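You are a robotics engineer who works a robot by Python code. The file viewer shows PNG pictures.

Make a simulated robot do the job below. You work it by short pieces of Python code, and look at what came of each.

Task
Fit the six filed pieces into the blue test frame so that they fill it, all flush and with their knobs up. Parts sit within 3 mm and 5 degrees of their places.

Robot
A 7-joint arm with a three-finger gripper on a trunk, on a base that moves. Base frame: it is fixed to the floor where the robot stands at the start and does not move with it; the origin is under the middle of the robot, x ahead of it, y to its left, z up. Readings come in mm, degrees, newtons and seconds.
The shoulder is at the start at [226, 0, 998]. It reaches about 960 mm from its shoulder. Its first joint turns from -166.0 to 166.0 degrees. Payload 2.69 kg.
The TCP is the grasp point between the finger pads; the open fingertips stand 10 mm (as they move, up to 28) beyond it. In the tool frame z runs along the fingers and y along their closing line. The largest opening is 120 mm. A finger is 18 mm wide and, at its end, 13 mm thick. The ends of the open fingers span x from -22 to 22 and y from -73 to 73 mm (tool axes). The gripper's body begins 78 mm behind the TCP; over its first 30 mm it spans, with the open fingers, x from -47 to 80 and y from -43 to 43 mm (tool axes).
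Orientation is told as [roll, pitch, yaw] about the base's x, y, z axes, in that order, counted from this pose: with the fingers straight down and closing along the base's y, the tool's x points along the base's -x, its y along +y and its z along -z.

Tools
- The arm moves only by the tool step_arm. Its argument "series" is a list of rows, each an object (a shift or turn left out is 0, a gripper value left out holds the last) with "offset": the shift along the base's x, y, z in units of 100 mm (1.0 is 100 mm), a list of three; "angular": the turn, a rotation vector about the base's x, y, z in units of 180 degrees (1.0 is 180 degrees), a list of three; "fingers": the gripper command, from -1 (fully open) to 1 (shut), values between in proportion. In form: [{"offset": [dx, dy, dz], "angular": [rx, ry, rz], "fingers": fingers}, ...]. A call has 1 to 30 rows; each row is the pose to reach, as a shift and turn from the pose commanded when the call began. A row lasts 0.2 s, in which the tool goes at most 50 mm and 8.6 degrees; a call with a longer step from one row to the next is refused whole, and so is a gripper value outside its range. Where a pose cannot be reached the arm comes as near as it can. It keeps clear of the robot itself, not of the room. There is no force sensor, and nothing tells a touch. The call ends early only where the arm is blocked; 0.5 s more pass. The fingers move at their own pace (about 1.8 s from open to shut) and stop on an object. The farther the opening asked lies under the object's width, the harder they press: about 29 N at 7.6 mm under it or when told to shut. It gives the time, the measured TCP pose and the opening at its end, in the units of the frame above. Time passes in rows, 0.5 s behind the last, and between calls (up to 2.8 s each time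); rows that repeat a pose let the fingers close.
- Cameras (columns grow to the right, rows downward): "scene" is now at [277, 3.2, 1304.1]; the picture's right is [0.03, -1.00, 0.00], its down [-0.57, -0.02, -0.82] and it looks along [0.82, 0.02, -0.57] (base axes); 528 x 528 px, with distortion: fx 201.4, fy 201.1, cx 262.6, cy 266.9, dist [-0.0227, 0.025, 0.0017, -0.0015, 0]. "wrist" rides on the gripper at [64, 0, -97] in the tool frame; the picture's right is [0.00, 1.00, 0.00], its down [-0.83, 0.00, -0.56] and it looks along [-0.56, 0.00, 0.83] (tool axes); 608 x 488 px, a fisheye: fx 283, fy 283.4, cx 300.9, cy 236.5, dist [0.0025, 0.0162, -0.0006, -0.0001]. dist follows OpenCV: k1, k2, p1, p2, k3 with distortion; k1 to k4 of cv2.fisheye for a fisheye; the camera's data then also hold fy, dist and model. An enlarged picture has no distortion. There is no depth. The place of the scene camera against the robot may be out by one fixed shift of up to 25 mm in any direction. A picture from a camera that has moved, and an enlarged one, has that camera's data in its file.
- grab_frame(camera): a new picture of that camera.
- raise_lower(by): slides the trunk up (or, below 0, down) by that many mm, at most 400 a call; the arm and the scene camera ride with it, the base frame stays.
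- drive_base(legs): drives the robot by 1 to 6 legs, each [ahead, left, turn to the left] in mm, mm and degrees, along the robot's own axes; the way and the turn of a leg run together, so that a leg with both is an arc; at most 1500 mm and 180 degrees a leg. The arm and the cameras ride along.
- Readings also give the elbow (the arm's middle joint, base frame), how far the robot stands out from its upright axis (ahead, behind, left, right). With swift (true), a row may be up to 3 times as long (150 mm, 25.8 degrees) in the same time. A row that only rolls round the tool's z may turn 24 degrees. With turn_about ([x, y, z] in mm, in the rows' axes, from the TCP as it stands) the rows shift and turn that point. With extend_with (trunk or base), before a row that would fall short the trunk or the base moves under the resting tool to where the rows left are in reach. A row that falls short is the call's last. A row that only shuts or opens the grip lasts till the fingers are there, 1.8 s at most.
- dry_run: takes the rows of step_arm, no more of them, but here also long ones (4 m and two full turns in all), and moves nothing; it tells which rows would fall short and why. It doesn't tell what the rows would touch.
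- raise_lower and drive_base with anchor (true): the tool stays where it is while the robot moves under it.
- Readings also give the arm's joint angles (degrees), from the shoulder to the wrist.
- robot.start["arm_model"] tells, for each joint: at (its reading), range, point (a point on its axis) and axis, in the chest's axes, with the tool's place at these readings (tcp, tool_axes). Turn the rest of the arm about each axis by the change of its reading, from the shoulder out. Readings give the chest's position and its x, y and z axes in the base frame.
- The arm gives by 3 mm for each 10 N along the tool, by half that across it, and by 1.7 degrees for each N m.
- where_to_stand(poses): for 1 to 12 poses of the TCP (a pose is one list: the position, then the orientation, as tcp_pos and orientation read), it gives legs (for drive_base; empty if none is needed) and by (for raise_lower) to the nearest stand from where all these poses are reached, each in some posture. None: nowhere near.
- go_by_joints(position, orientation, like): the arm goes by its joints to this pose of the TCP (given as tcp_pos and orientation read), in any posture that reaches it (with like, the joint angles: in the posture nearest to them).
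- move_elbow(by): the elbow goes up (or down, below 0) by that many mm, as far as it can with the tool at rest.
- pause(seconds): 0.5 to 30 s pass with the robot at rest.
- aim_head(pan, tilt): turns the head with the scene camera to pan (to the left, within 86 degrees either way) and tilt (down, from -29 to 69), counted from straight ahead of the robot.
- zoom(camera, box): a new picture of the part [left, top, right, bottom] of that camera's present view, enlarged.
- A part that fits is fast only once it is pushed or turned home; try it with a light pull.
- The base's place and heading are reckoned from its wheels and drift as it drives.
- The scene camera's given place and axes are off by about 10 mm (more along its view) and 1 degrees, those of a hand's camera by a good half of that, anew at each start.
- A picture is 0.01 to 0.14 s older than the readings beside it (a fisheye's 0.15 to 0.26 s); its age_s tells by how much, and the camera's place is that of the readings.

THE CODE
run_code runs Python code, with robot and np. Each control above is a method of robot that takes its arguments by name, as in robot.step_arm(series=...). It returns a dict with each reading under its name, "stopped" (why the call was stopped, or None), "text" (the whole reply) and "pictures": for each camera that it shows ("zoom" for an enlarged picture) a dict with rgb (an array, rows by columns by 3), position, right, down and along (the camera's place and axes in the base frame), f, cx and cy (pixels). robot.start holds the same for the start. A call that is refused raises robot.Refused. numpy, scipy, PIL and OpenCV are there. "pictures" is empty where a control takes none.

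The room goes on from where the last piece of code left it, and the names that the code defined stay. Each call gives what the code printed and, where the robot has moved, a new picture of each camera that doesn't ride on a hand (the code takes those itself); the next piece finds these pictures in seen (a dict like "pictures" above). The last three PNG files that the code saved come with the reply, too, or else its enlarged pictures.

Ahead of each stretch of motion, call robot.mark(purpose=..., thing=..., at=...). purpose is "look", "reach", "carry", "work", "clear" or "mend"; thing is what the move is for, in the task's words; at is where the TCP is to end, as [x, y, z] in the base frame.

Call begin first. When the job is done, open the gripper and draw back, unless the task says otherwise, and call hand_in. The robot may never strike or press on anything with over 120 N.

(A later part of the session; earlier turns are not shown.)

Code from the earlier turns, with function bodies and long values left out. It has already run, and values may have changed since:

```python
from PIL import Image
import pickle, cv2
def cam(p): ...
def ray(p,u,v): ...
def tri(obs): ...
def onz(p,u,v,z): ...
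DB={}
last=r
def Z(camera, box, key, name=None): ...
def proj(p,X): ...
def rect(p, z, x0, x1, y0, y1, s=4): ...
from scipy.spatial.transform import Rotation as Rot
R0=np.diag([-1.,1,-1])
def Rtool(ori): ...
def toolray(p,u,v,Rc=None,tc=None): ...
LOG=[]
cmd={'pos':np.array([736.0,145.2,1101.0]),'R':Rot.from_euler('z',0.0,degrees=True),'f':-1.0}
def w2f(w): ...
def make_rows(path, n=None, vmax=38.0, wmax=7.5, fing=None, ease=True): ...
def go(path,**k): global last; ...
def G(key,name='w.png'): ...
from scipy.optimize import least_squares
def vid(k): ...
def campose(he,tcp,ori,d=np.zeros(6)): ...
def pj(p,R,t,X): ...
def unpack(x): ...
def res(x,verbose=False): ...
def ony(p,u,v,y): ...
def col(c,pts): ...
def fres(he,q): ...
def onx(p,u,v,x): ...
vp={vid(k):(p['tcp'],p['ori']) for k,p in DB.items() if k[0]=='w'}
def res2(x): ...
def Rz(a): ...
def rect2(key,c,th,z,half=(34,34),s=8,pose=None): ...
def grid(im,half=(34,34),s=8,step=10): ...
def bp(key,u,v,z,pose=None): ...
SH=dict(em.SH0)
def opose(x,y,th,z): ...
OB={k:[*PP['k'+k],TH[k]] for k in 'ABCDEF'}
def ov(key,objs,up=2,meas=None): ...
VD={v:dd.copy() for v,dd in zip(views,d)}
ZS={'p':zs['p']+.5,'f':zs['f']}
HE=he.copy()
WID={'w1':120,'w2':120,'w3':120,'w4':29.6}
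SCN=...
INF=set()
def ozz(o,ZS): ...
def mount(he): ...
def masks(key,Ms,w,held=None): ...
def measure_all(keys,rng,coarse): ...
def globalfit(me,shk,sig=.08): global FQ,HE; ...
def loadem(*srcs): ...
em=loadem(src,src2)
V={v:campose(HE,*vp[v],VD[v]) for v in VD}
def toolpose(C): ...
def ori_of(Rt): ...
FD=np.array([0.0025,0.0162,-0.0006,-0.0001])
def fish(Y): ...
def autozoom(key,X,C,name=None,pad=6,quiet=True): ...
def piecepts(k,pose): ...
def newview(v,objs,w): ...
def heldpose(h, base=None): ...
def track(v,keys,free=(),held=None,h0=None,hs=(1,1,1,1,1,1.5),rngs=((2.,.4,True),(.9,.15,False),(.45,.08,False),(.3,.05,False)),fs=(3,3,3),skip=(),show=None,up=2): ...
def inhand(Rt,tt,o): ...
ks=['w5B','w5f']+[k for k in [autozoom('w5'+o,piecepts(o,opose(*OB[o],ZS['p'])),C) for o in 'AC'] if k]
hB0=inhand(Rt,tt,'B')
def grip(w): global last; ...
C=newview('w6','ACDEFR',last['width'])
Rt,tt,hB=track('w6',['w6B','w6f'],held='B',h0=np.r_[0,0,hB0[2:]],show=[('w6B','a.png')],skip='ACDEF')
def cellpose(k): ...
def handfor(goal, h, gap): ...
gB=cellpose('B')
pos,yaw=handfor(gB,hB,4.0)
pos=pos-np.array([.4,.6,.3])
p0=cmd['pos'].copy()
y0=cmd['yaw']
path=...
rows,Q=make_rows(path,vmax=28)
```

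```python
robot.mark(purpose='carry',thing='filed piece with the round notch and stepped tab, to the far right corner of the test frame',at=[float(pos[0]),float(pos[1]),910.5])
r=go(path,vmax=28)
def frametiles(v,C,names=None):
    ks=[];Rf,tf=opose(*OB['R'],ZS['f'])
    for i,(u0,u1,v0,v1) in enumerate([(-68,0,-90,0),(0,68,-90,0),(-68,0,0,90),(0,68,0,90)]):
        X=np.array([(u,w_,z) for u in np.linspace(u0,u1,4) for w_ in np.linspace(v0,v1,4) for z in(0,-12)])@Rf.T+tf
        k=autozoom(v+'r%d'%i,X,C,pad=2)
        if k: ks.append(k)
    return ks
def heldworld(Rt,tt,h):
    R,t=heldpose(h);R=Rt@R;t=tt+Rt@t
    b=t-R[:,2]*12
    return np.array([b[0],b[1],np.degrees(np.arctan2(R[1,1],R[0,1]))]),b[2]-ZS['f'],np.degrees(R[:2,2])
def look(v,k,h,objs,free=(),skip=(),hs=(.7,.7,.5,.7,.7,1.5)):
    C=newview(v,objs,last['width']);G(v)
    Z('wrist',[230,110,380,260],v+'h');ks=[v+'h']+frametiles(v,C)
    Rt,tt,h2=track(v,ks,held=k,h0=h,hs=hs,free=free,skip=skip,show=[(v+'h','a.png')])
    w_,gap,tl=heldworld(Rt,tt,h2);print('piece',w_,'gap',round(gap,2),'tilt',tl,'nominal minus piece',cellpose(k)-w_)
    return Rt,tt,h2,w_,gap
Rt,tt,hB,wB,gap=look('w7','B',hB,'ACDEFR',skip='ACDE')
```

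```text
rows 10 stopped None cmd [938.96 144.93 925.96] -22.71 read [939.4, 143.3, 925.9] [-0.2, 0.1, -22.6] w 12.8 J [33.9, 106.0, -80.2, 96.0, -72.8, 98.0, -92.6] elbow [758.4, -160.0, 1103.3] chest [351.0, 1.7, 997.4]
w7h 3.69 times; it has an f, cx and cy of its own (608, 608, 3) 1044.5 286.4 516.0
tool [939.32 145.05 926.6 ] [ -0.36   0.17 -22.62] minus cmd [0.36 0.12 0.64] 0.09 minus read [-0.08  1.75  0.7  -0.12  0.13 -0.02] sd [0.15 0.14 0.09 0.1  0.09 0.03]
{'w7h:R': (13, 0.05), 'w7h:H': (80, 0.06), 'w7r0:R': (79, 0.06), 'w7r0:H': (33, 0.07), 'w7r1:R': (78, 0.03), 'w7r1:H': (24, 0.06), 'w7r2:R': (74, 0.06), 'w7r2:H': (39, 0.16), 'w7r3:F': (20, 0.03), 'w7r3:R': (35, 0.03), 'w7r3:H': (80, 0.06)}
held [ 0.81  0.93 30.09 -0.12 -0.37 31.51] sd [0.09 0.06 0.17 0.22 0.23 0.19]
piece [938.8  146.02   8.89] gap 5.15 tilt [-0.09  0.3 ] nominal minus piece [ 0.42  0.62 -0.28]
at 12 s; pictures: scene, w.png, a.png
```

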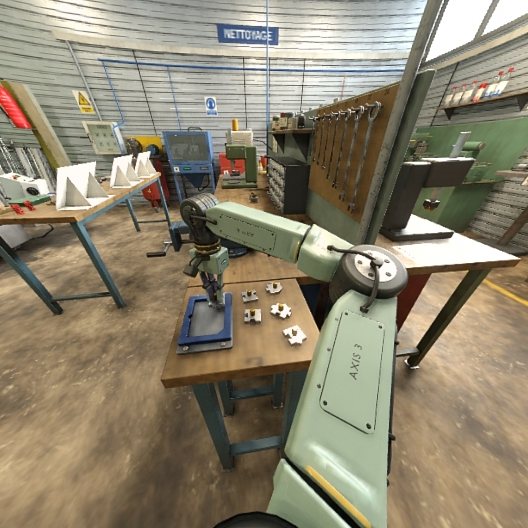

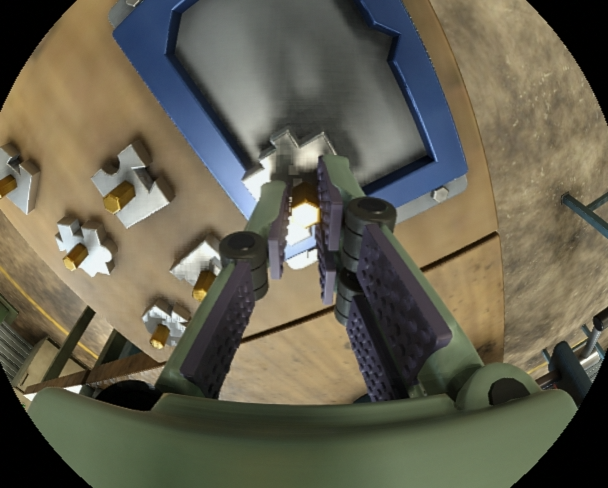

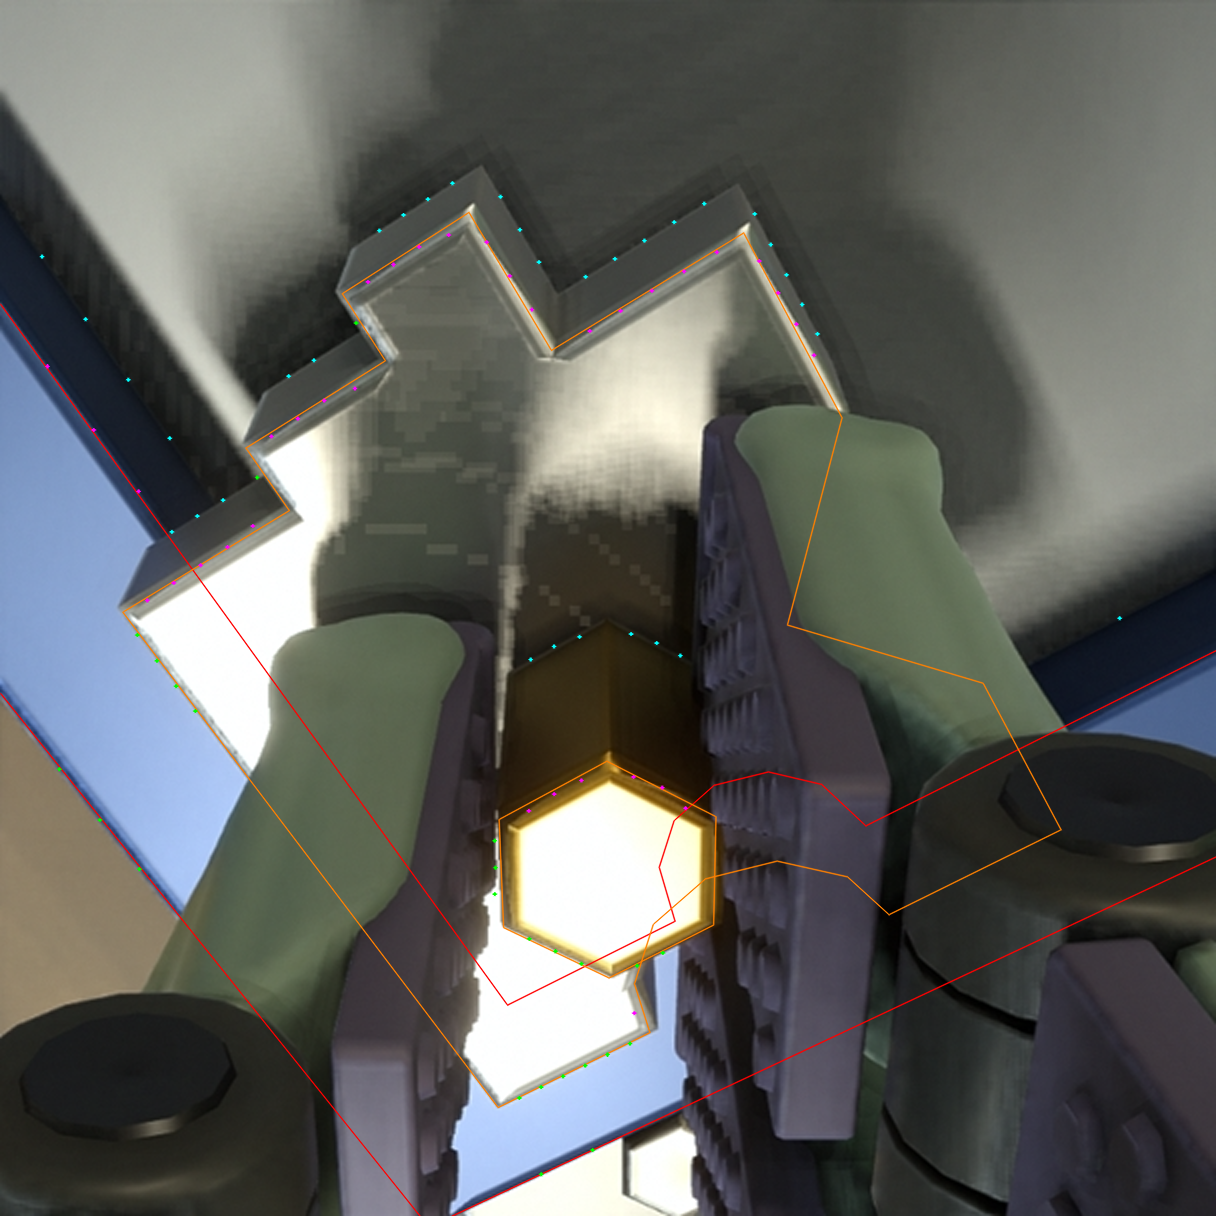

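```python
def nudge(dp,dyaw=0.,n=2,**k):
    return go([(cmd['pos']+np.array(dp,float),cmd['yaw']+dyaw)],n=n,**k)
nudge([-0.1,0.75,-2.6],-0.25)
h=hB.copy();h[2]=31.;h[0]=.4
Rt,tt,hB,wB,gap=look('w8','B',h,'ACDEFR',skip='ACDE',hs=(.7,.7,.1,.3,.3,1.5))
```

```text
rows 2 stopped None cmd [938.86 145.68 923.36] -22.96 read [939.1, 146.8, 923.3] [-0.2, 0.1, -22.6] w 12.8 J [33.8, 105.9, -80.3, 96.3, -73.0, 97.8, -92.3] elbow [757.7, -162.6, 1103.3] chest [351.0, 1.8, 997.3]
w8h 3.69 times; it has an f, cx and cy of its own (608, 608, 3) 1044.5 286.4 516.0
tool [939.51 145.73 923.97] [ -0.33   0.13 -22.7 ] minus cmd [0.64 0.05 0.6 ] 0.26 minus read [ 0.41 -1.07  0.67 -0.1   0.08 -0.1 ] sd [0.15 0.13 0.09 0.1  0.09 0.03]
{'w8h:R': (9, 0.03), 'w8h:H': (78, 0.08), 'w8r0:R': (81, 0.08), 'w8r0:H': (36, 0.17), 'w8r1:R': (78, 0.03), 'w8r1:H': (24, 0.2), 'w8r2:R': (69, 0.07), 'w8r2:H': (48, 0.13), 'w8r3:F': (27, 0.02), 'w8r3:R': (35, 0.03), 'w8r3:H': (80, 0.11)}
held [ 0.47  0.82 30.88 -0.03 -0.49 31.69] sd [0.06 0.06 0.09 0.19 0.2  0.21]
piece [939.31 146.44   9.  ] gap 1.72 tilt [-0.21  0.41] nominal minus piece [-0.09  0.2  -0.39]
at 13 s; pictures: scene, w.png, a.png
```

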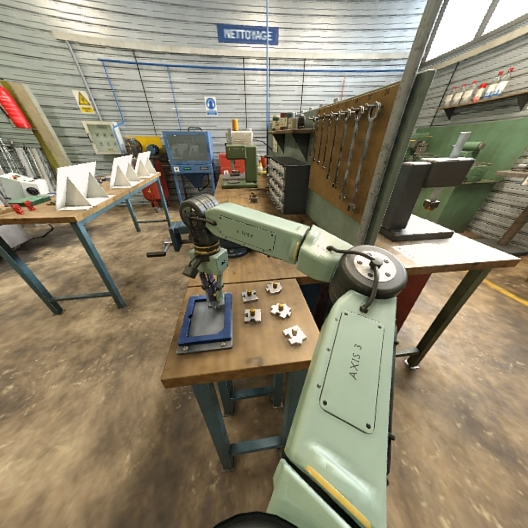

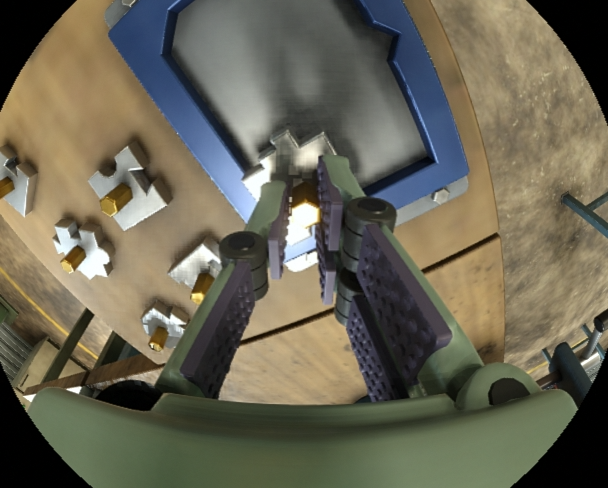

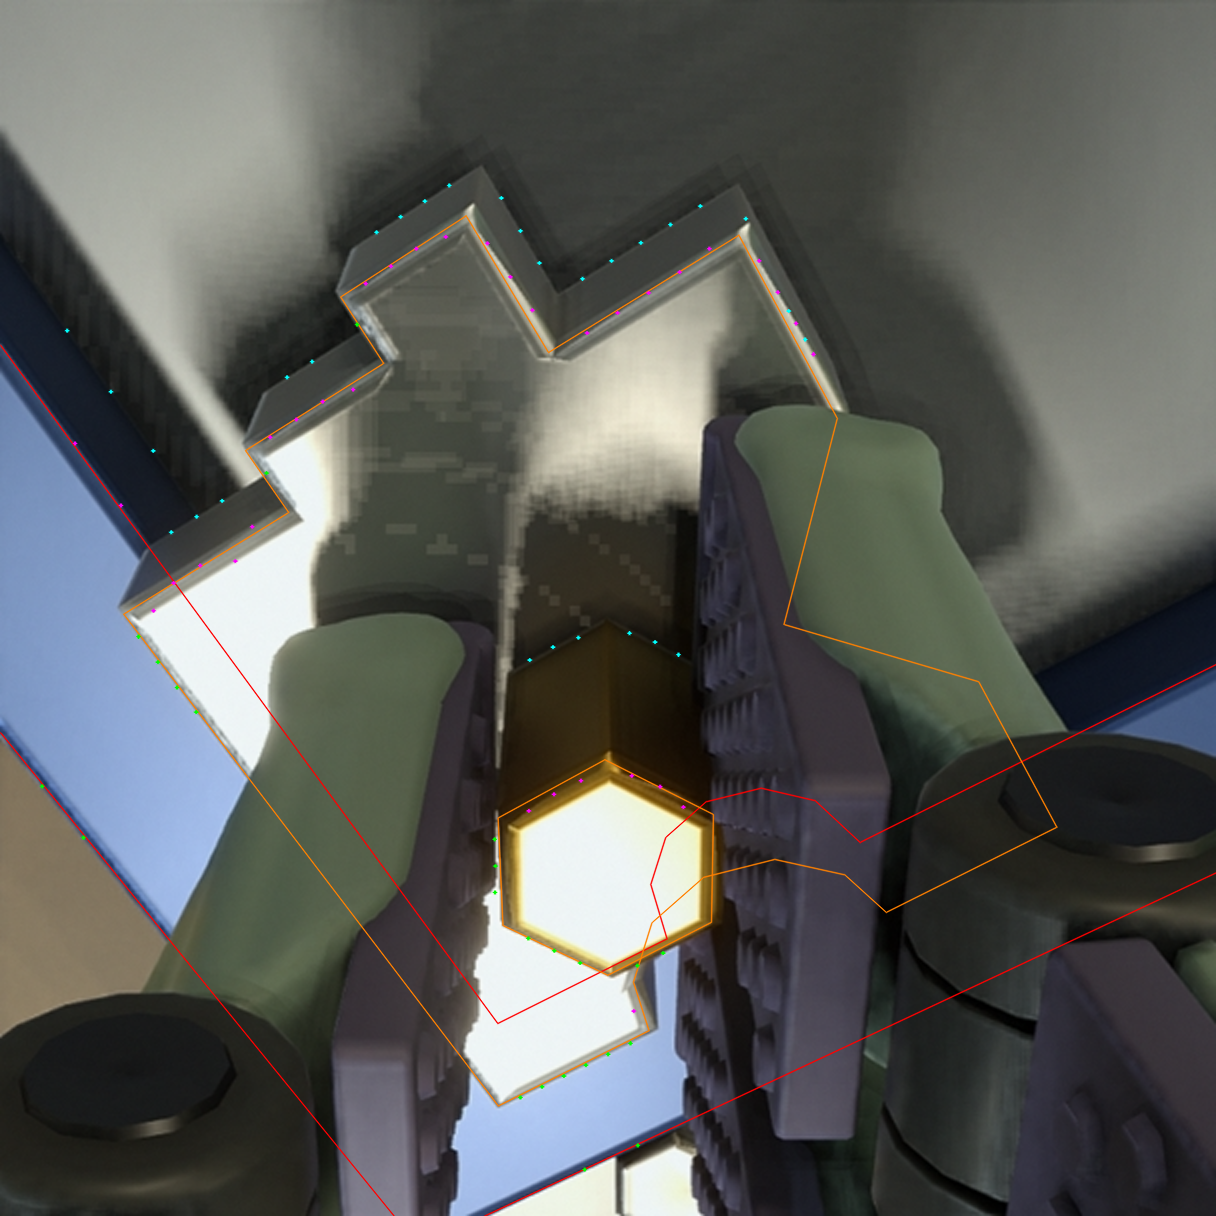

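```python
go([(cmd['pos']+[-0.15,0.2,-1.0],cmd['yaw']-.35),(cmd['pos']+[-0.15,0.2,-5.5],cmd['yaw']-.35)],n=3)
h=hB.copy();h[2]=30.4;h[0]=.7
Rt,tt,hB,wB,gap=look('w9','B',h,'ACDEFR',skip='ACDE',hs=(.7,.7,.7,.5,.5,1.5))
```

```text
rows 3 stopped None cmd [938.71 145.88 917.86] -23.31 read [938.1, 147.4, 917.5] [-0.2, 0.0, -23.1] w 12.8 J [33.9, 105.5, -80.7, 96.7, -73.3, 97.3, -91.6] elbow [757.1, -164.0, 1099.7] chest [351.1, 1.8, 997.3]
w9h 3.69 times; it has an f, cx and cy of its own (608, 608, 3) 1044.5 286.4 516.0
tool [937.65 145.87 920.41] [ -0.33   0.06 -23.21] minus cmd [-1.06 -0.01  2.55] 0.1 minus read [-0.45 -1.53  2.91 -0.09  0.11 -0.11] sd [0.14 0.13 0.1  0.1  0.1  0.04]
{'w9h:H': (80, 0.06), 'w9r0:R': (91, 0.07), 'w9r0:H': (40, 0.06), 'w9r1:R': (79, 0.04), 'w9r1:H': (26, 0.02), 'w9r2:R': (69, 0.07), 'w9r2:H': (48, 0.11), 'w9r3:F': (18, 0.02), 'w9r3:R': (32, 0.03), 'w9r3:H': (80, 0.05)}
held [ 0.83  0.88 30.08 -0.07 -0.67 31.4 ] sd [0.09 0.06 0.18 0.21 0.21 0.19]
piece [937.24 146.76   8.2 ] gap -1.03 tilt [-0.46  0.47] nominal minus piece [ 1.98 -0.12  0.41]
at 14 s; pictures: scene, w.png, a.png
```

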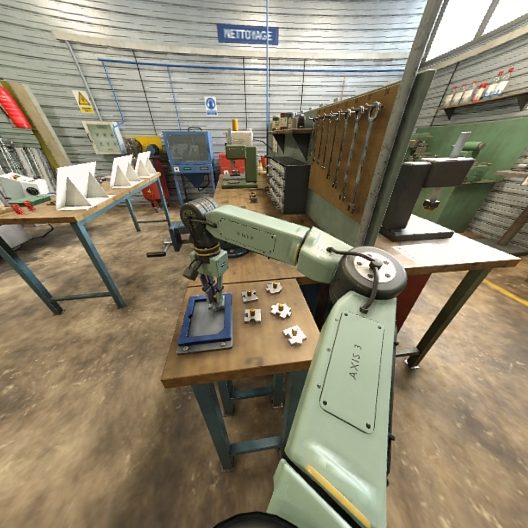

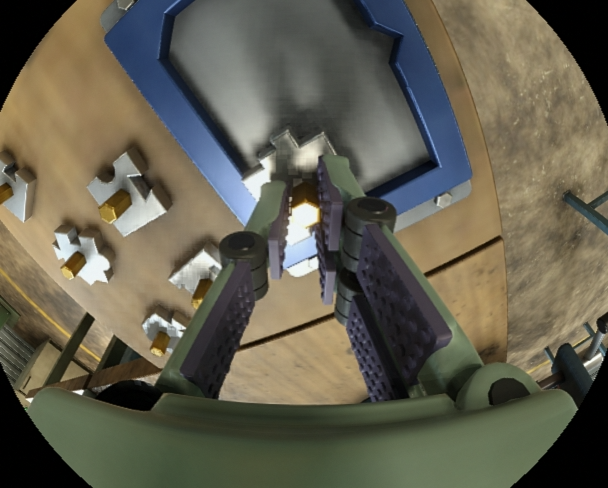

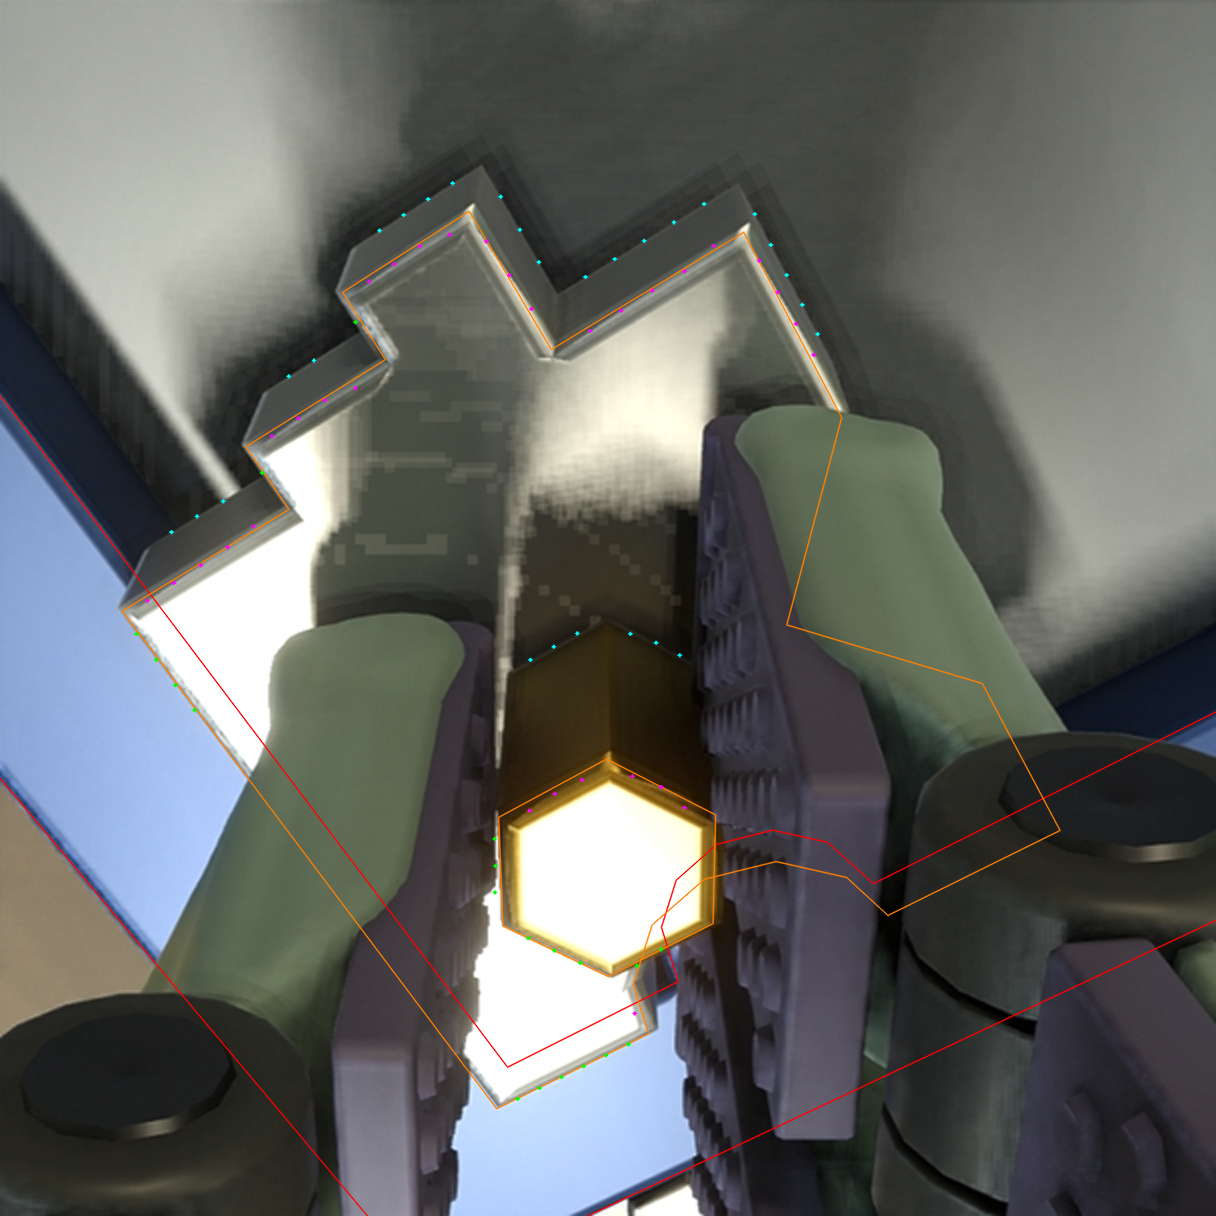

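```python
Rt,tt,hB,wB,gap=look('w10','B',hB,'ACDEFR',skip='ACDE',hs=(.7,.7,.7,.5,.5,1.5))
for k in ['w7h','w8h','w9h','w10h']: print(k,DB[k]['position'],DB[k]['along'],DB[k]['age_s'])
print(np.abs(DB['w9h']['rgb'].astype(int)-DB['w10h']['rgb']).mean())
print(last['text'])
```

```text
w10h 3.69 times; it has an f, cx and cy of its own (608, 608, 3) 1044.5 286.4 516.0
tool [937.65 145.87 920.41] [ -0.33   0.06 -23.21] minus cmd [-1.06 -0.01  2.55] 0.1 minus read [-0.45 -1.53  2.91 -0.1   0.11 -0.11] sd [0.15 0.13 0.1  0.1  0.1  0.04]
{'w10h:H': (80, 0.05), 'w10r0:R': (90, 0.06), 'w10r0:H': (40, 0.06), 'w10r1:R': (79, 0.04), 'w10r1:H': (26, 0.01), 'w10r2:R': (68, 0.06), 'w10r2:H': (48, 0.1), 'w10r3:F': (18, 0.01), 'w10r3:R': (32, 0.03), 'w10r3:H': (80, 0.05)}
held [ 0.84  0.88 30.04 -0.08 -0.71 31.38] sd [0.09 0.06 0.18 0.21 0.21 0.19]
piece [937.23 146.76   8.17] gap -0.99 tilt [-0.49  0.49] nominal minus piece [ 1.98 -0.12  0.44]
w7h [ 881.   168.5 1023.3] [ 0.51 -0.21 -0.83] 0.22
w8h [ 879.6  170.  1021.4] [ 0.51 -0.21 -0.83] 0.201
w9h [ 878.8  170.2 1015.5] [ 0.51 -0.22 -0.83] 0.2
w10h [ 878.8  170.2 1015.5] [ 0.51 -0.22 -0.83] 0.2
7.996597811345799
clock: 14.3
tcp_pos: [938.1, 147.4, 917.5]
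orientation: [-0.2, 0.0, -23.1]
width: 12.8
joint angles: [33.9, 105.5, -80.7, 96.7, -73.3, 97.3, -91.6]
elbow: [757.1, -164.0, 1099.7]
joints allow a turn about the tool's z of: [270.0, -80.0]
trunk travel left (down, up): [-575.0, 38.0]
robot x, y, heading: [226.3, 2.2, 0.2]
stands out: [762.0, 306.0, 306.0, 306.0]
chest position: [351.1, 1.8, 997.3]
chest axes: [[1.0, 0.0015, -0.0003], [-0.0015, 1.0, 0.0], [0.0003, 0.0, 1.0]]
head pan, tilt: [1.5, 34.9]
at 14 s; pictures: w.png, a.png
```

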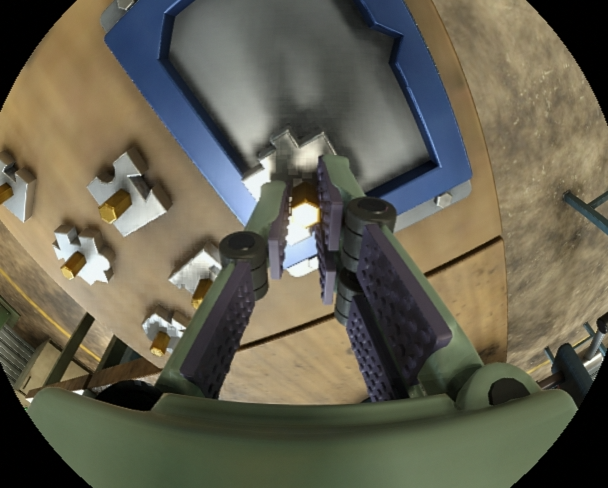

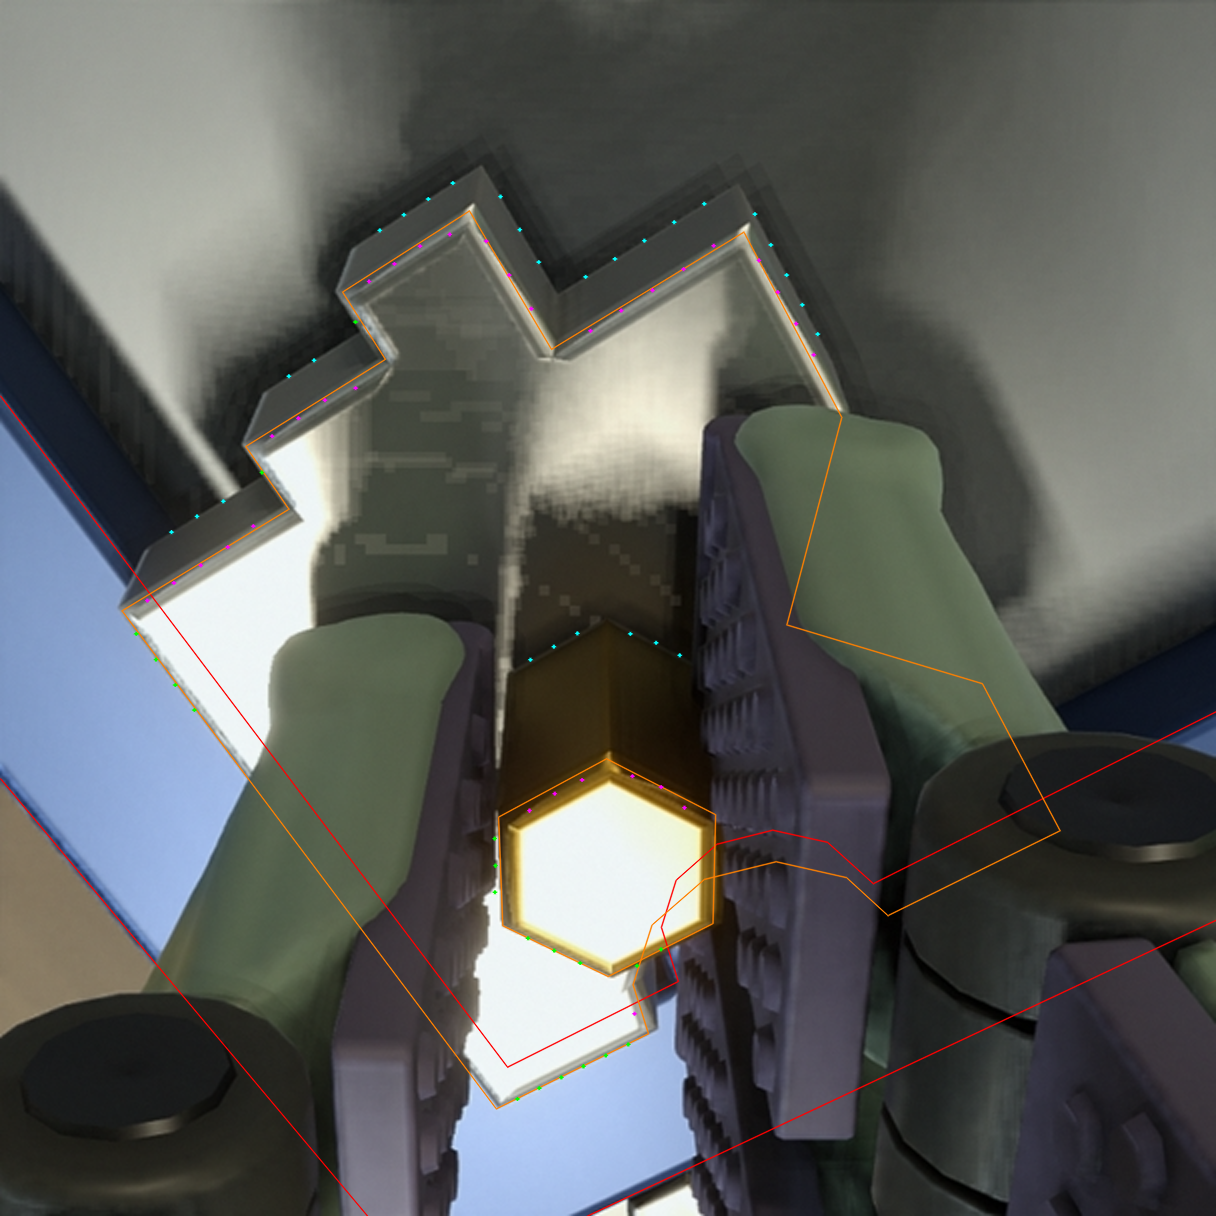

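```python
C=V['w10']
ks=['w10h']+['w10r%d'%i for i in range(4)]+[k for k in [autozoom('w10'+o,piecepts(o,opose(*OB[o],ZS['p'])),C) for o in 'CDEF'] if k]
VD['w10']=np.zeros(6)
Rt,tt,h_=track('w10',ks,held='B',h0=hB,skip='A',show=[('w10r2','a.png'),('w10D','b.png')])
Z('scene',[185,270,245,330],'s10','c.png');
```

```text
tool [937.77 145.7  920.37] [ -0.24   0.18 -23.22] minus cmd [-0.95 -0.18  2.51] 0.09 minus read [-0.33 -1.7   2.87  0.03  0.18 -0.12] sd [0.09 0.04 0.06 0.02 0.06 0.02]
{'w10h:H': (80, 0.05), 'w10r0:R': (90, 0.06), 'w10r0:H': (40, 0.07), 'w10r1:D': (38, 0.06), 'w10r1:R': (79, 0.05), 'w10r1:H': (26, 0.01), 'w10r2:R': (68, 0.06), 'w10r2:H': (48, 0.1), 'w10r3:F': (18, 0.06), 'w10r3:R': (32, 0.04), 'w10r3:H': (80, 0.05), 'w10C:C': (113, 0.08), 'w10C:D': (15, 0.08), 'w10D:C': (35, 0.06), 'w10D:D': (100, 0.07), 'w10F:F': (22, 0.01)}
held [ 0.85  0.87 30.04 -0.07 -0.72 31.37] sd [0.09 0.06 0.18 0.22 0.23 0.2 ]
s10 8.78 times; it has an f, cx and cy of its own (528, 528, 3) 1767.3 681.9 -26.7
at 14 s; pictures: a.png, b.png, c.png
```

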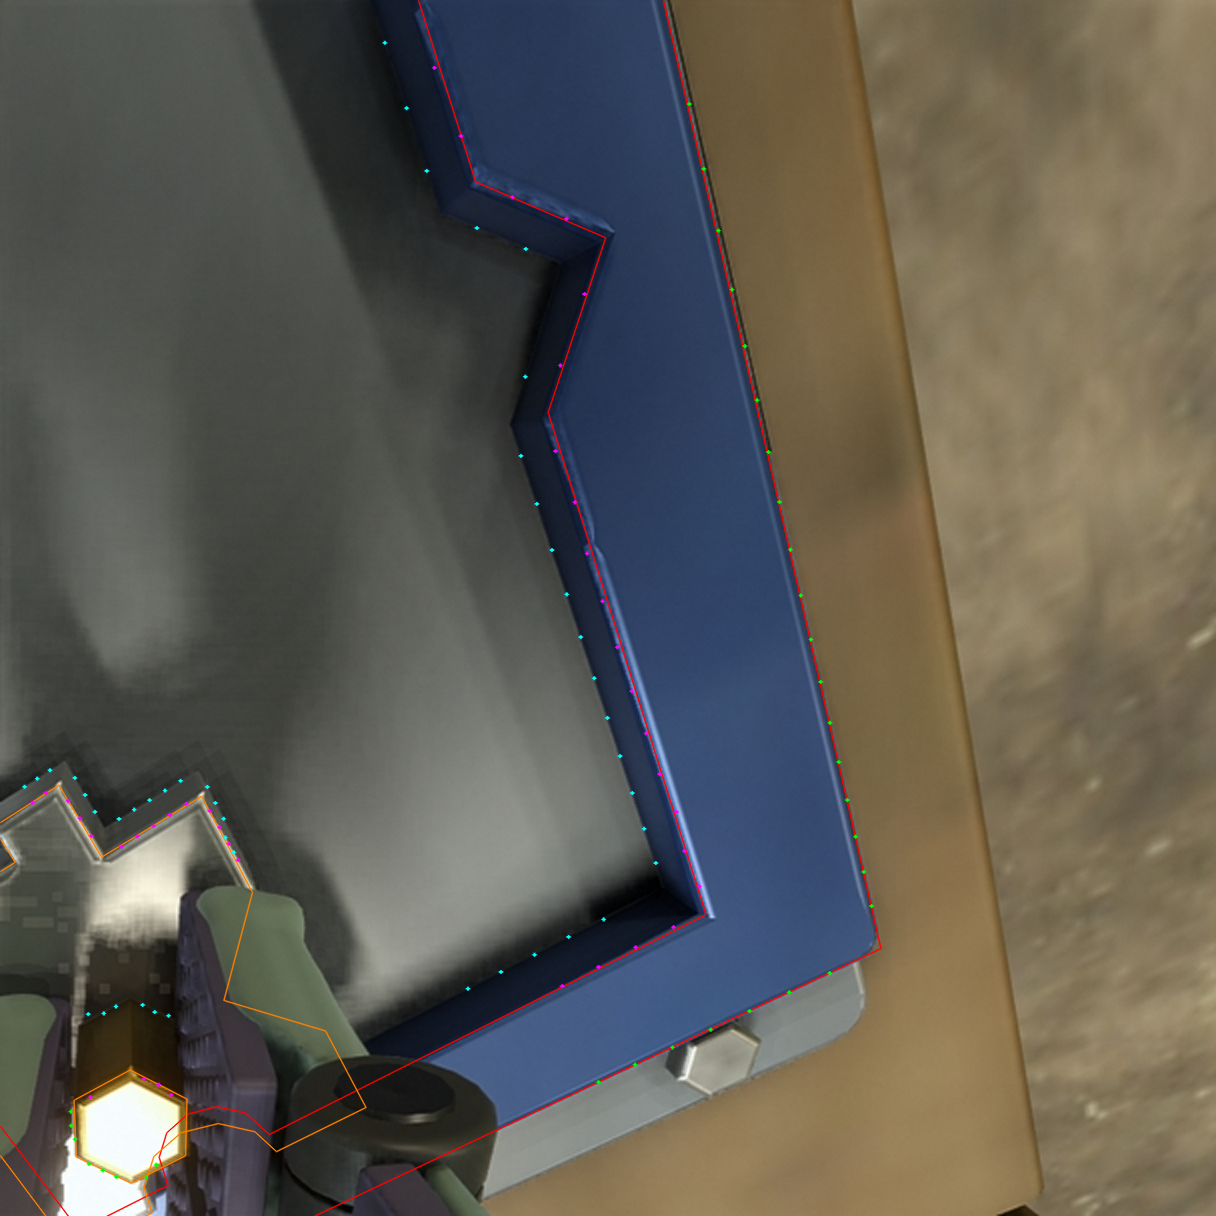

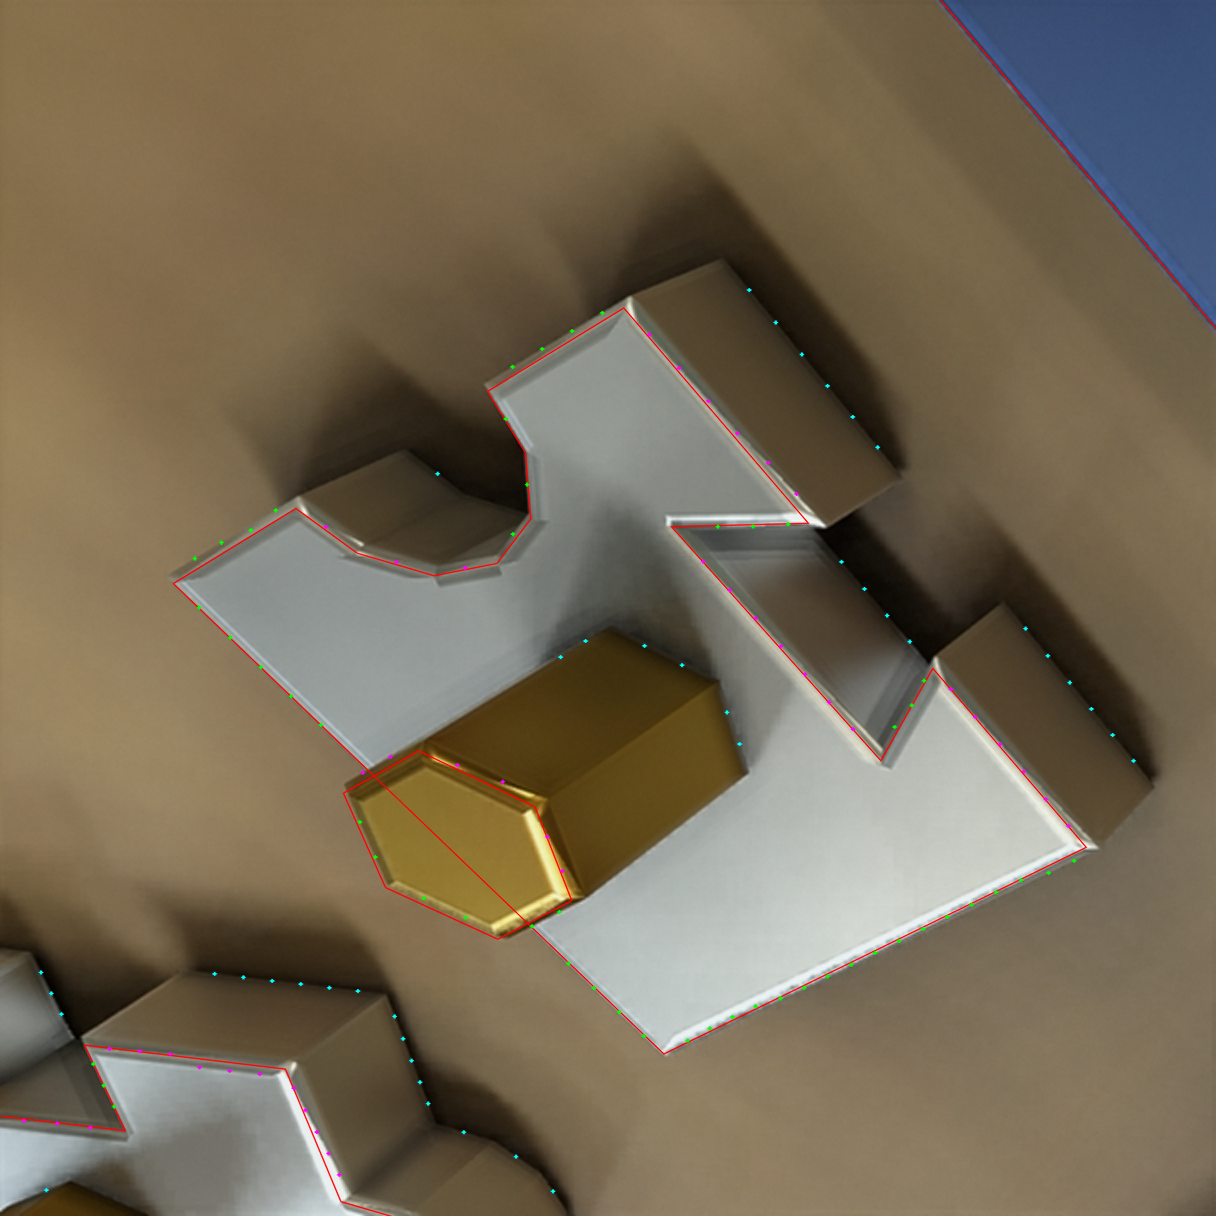

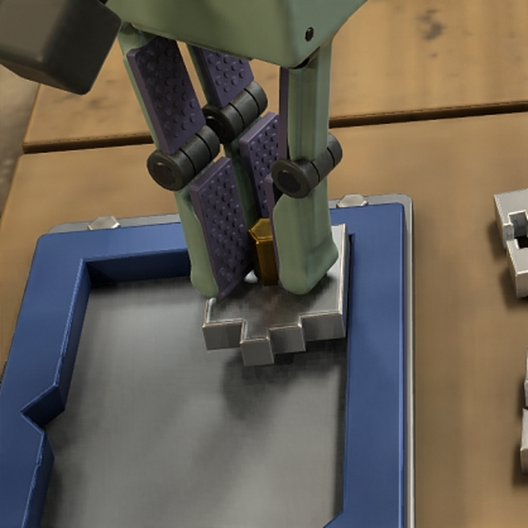

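```python
Z('scene',[205,240,320,355],'s10p')
def shift(a,b,box):
    x0,y0,x1,y1=box;A=cv2.cvtColor(a[y0:y1,x0:x1],cv2.COLOR_RGB2GRAY).astype(np.float32);B=cv2.cvtColor(b[y0:y1,x0:x1],cv2.COLOR_RGB2GRAY).astype(np.float32)
    W=np.eye(2,3,dtype=np.float32);cc,W=cv2.findTransformECC(A,B,W,cv2.MOTION_TRANSLATION,(3,200,1e-6));return round(cc,3),W[:,2]
for k in ['s3p','s4p']:
    print(k,DB[k]['position'],shift(DB[k]['rgb'],DB['s10p']['rgb'],(0,420,120,520)),shift(DB[k]['rgb'],DB['s10p']['rgb'],(385,400,450,480)))
print(DB['s10p']['position'])
Image.fromarray(np.hstack([DB['s4p']['rgb'],DB['s10p']['rgb']])).save('a.png')
for l in LOG: print(l[0]['pos'],l[1:])
```

```text
s10p 4.57 times; it has an f, cx and cy of its own (528, 528, 3) 920.6 263.7 123.6
s3p [ 503.4    4.2 1304.7] (0.972, array([-0.55, -1.09], dtype=float32)) (0.994, array([ 0.25, -0.92], dtype=float32))
s4p [ 503.5    4.2 1304.7] (0.988, array([-0.32, -0.88], dtype=float32)) (0.996, array([ 0.22, -0.98], dtype=float32))
[ 503.7    4.2 1303.8]
[ 785.   90. 1030.] ([785.0, 90.6, 1029.6], [0.1, 0.2, 4.8], 120.1)
[812.  20. 968.] ([812.6, 19.4, 969.7], [0.1, 0.3, -46.2], 120.1)
[818.8  16.2 930. ] ([818.5, 18.7, 930.1], [0.1, 0.2, -47.3], 29.6)
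[800.87  38.92 902.53] ([801.6, 39.0, 903.8], [0.1, -0.1, -52.2], 29.6)
[938.96 144.93 925.96] ([939.4, 143.3, 925.9], [-0.2, 0.1, -22.6], 12.8)
[938.86 145.68 923.36] ([939.1, 146.8, 923.3], [-0.2, 0.1, -22.6], 12.8)
[938.71 145.88 917.86] ([938.1, 147.4, 917.5], [-0.2, 0.0, -23.1], 12.8)
at 14 s; pictures: a.png
```

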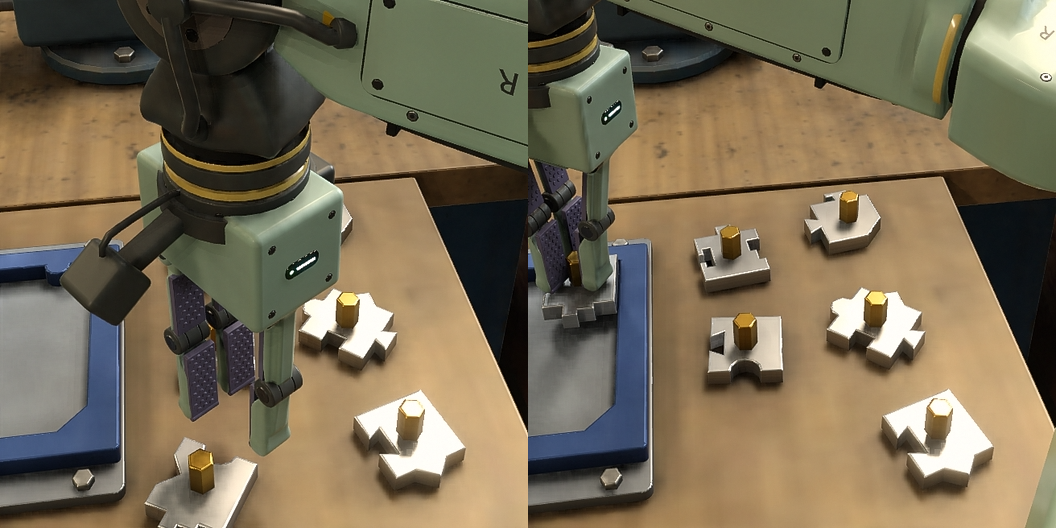

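```python
last=robot.pause(seconds=0.5);print(last['clock'],last['tcp_pos'],last['orientation'],last['joint angles'])
Rt,tt,hB,wB,gap=look('w11','B',hB,'ACDEFR',skip='ACE',hs=(.7,.7,.7,.5,.5,1.5))
```

```text
14.8 [938.0, 147.5, 917.8] [-0.2, 0.0, -23.1] [33.9, 105.5, -80.7, 96.7, -73.3, 97.3, -91.6]
w11h 3.69 times; it has an f, cx and cy of its own (608, 608, 3) 1044.5 286.4 516.0
tool [938.15 145.95 918.8 ] [ -0.31   0.14 -23.17] minus cmd [-0.56  0.08  0.94] 0.14 minus read [ 0.15 -1.55  1.   -0.04  0.17 -0.07] sd [0.13 0.1  0.09 0.08 0.09 0.03]
{'w11h:H': (79, 0.06), 'w11r0:R': (88, 0.06), 'w11r0:H': (40, 0.05), 'w11r1:D': (38, 0.06), 'w11r1:R': (79, 0.04), 'w11r1:H': (26, 0.02), 'w11r2:R': (67, 0.08), 'w11r2:H': (51, 0.07), 'w11r3:F': (19, 0.06), 'w11r3:R': (31, 0.02), 'w11r3:H': (80, 0.06)}
held [ 0.86  0.9  29.97 -0.04 -0.59 31.36] sd [0.09 0.06 0.17 0.21 0.21 0.19]
piece [937.65 146.92   8.2 ] gap -2.53 tilt [-0.31  0.42] nominal minus piece [ 1.57 -0.28  0.41]
at 15 s; pictures: scene, w.png, a.png
```

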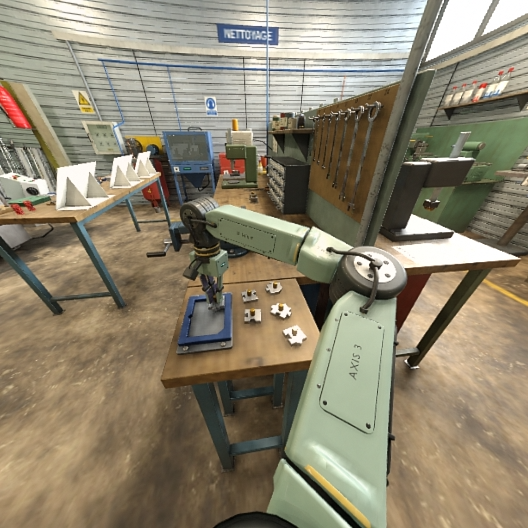

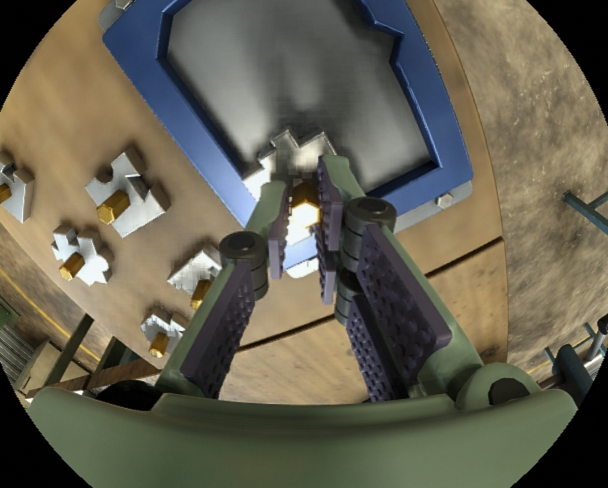

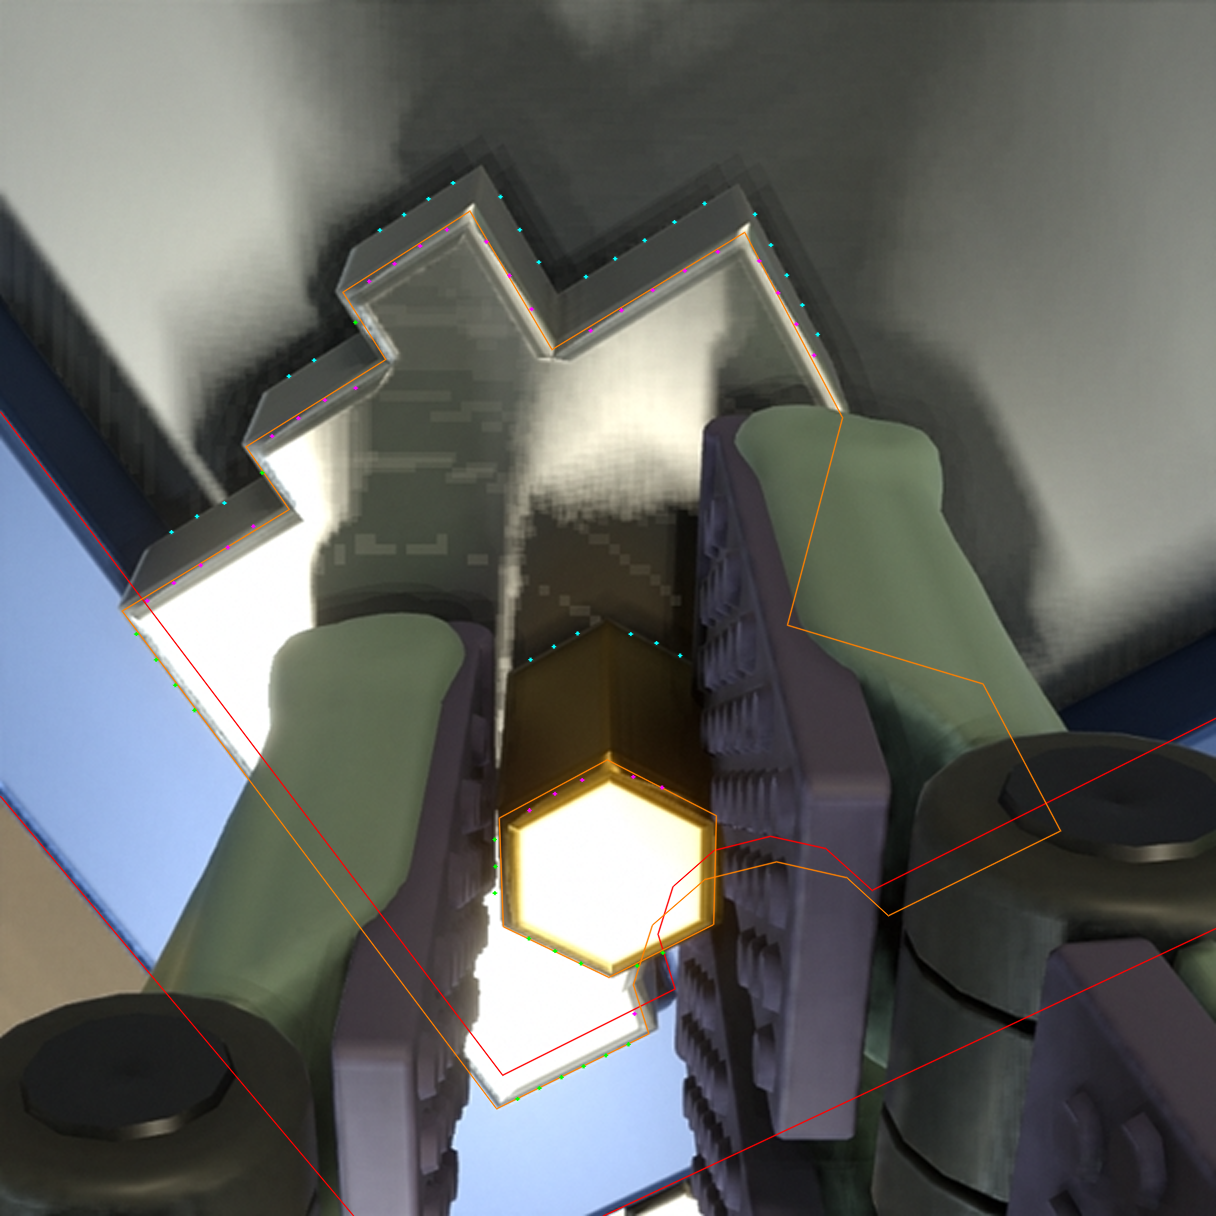

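```python
def rowsto(pts,fing=None):
    # pts: list of (dx,dy,dz,dyaw) from the commanded pose
    global last
    rows=[{'offset':[float(x)/100 for x in p[:3]],'angular':[0.,0.,float(p[3])/180],'fingers':float(cmd['f'] if fing is None else (fing[i] if np.ndim(fing) else fing))} for i,p in enumerate(pts)]
    r=robot.step_arm(series=rows);last=r
    cmd['pos']=cmd['pos']+np.array(pts[-1][:3],float);cmd['yaw']+=pts[-1][3];cmd['f']=rows[-1]['fingers']
    LOG.append((dict(cmd),r['tcp_pos'],r['orientation'],r['width']))
    print('t',r['clock'],'stopped',r['stopped'],'cmd',cmd['pos'],round(cmd['yaw'],2),'read',r['tcp_pos'],r['orientation'],'w',r['width'],'J',r['joint angles'])
    return r
e=np.array([1.25,-0.25,-8.3,0.3])
rowsto([e*f for f in (.35,.75,.95,1.0)])
Rt,tt,hB,wB,gap=look('w12','B',hB,'ACDEFR',skip='ACE',hs=(.7,.7,.7,.5,.5,1.5))
```

```text
t 15.9 stopped None cmd [939.96 145.63 909.56] -23.01 read [939.1, 145.1, 910.4] [0.0, 0.0, -22.9] w 12.8 J [34.0, 104.9, -81.3, 97.2, -74.1, 96.5, -91.7]
w12h 3.69 times; it has an f, cx and cy of its own (608, 608, 3) 1044.5 286.4 516.0
tool [939.74 145.44 910.96] [ -0.26   0.22 -23.01] minus cmd [-0.23 -0.18  1.39] 0.0 minus read [ 0.64  0.34  0.56 -0.15  0.3  -0.11] sd [0.12 0.09 0.08 0.07 0.08 0.03]
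{'w12h:H': (80, 0.03), 'w12r0:R': (80, 0.08), 'w12r0:H': (41, 0.05), 'w12r1:D': (46, 0.04), 'w12r1:R': (77, 0.05), 'w12r1:H': (31, 0.05), 'w12r2:R': (68, 0.06), 'w12r2:H': (51, 0.07), 'w12r3:F': (20, 0.05), 'w12r3:R': (31, 0.04), 'w12r3:H': (80, 0.05)}
held [ 0.71  0.94 30.37 -0.29 -0.36 31.59] sd [0.09 0.06 0.17 0.2  0.22 0.19]
piece [939.31 146.5    8.59] gap -10.77 tilt [-0.14  0.03] nominal minus piece [-0.1   0.14  0.02]
at 16 s; pictures: scene, w.png, a.png
```

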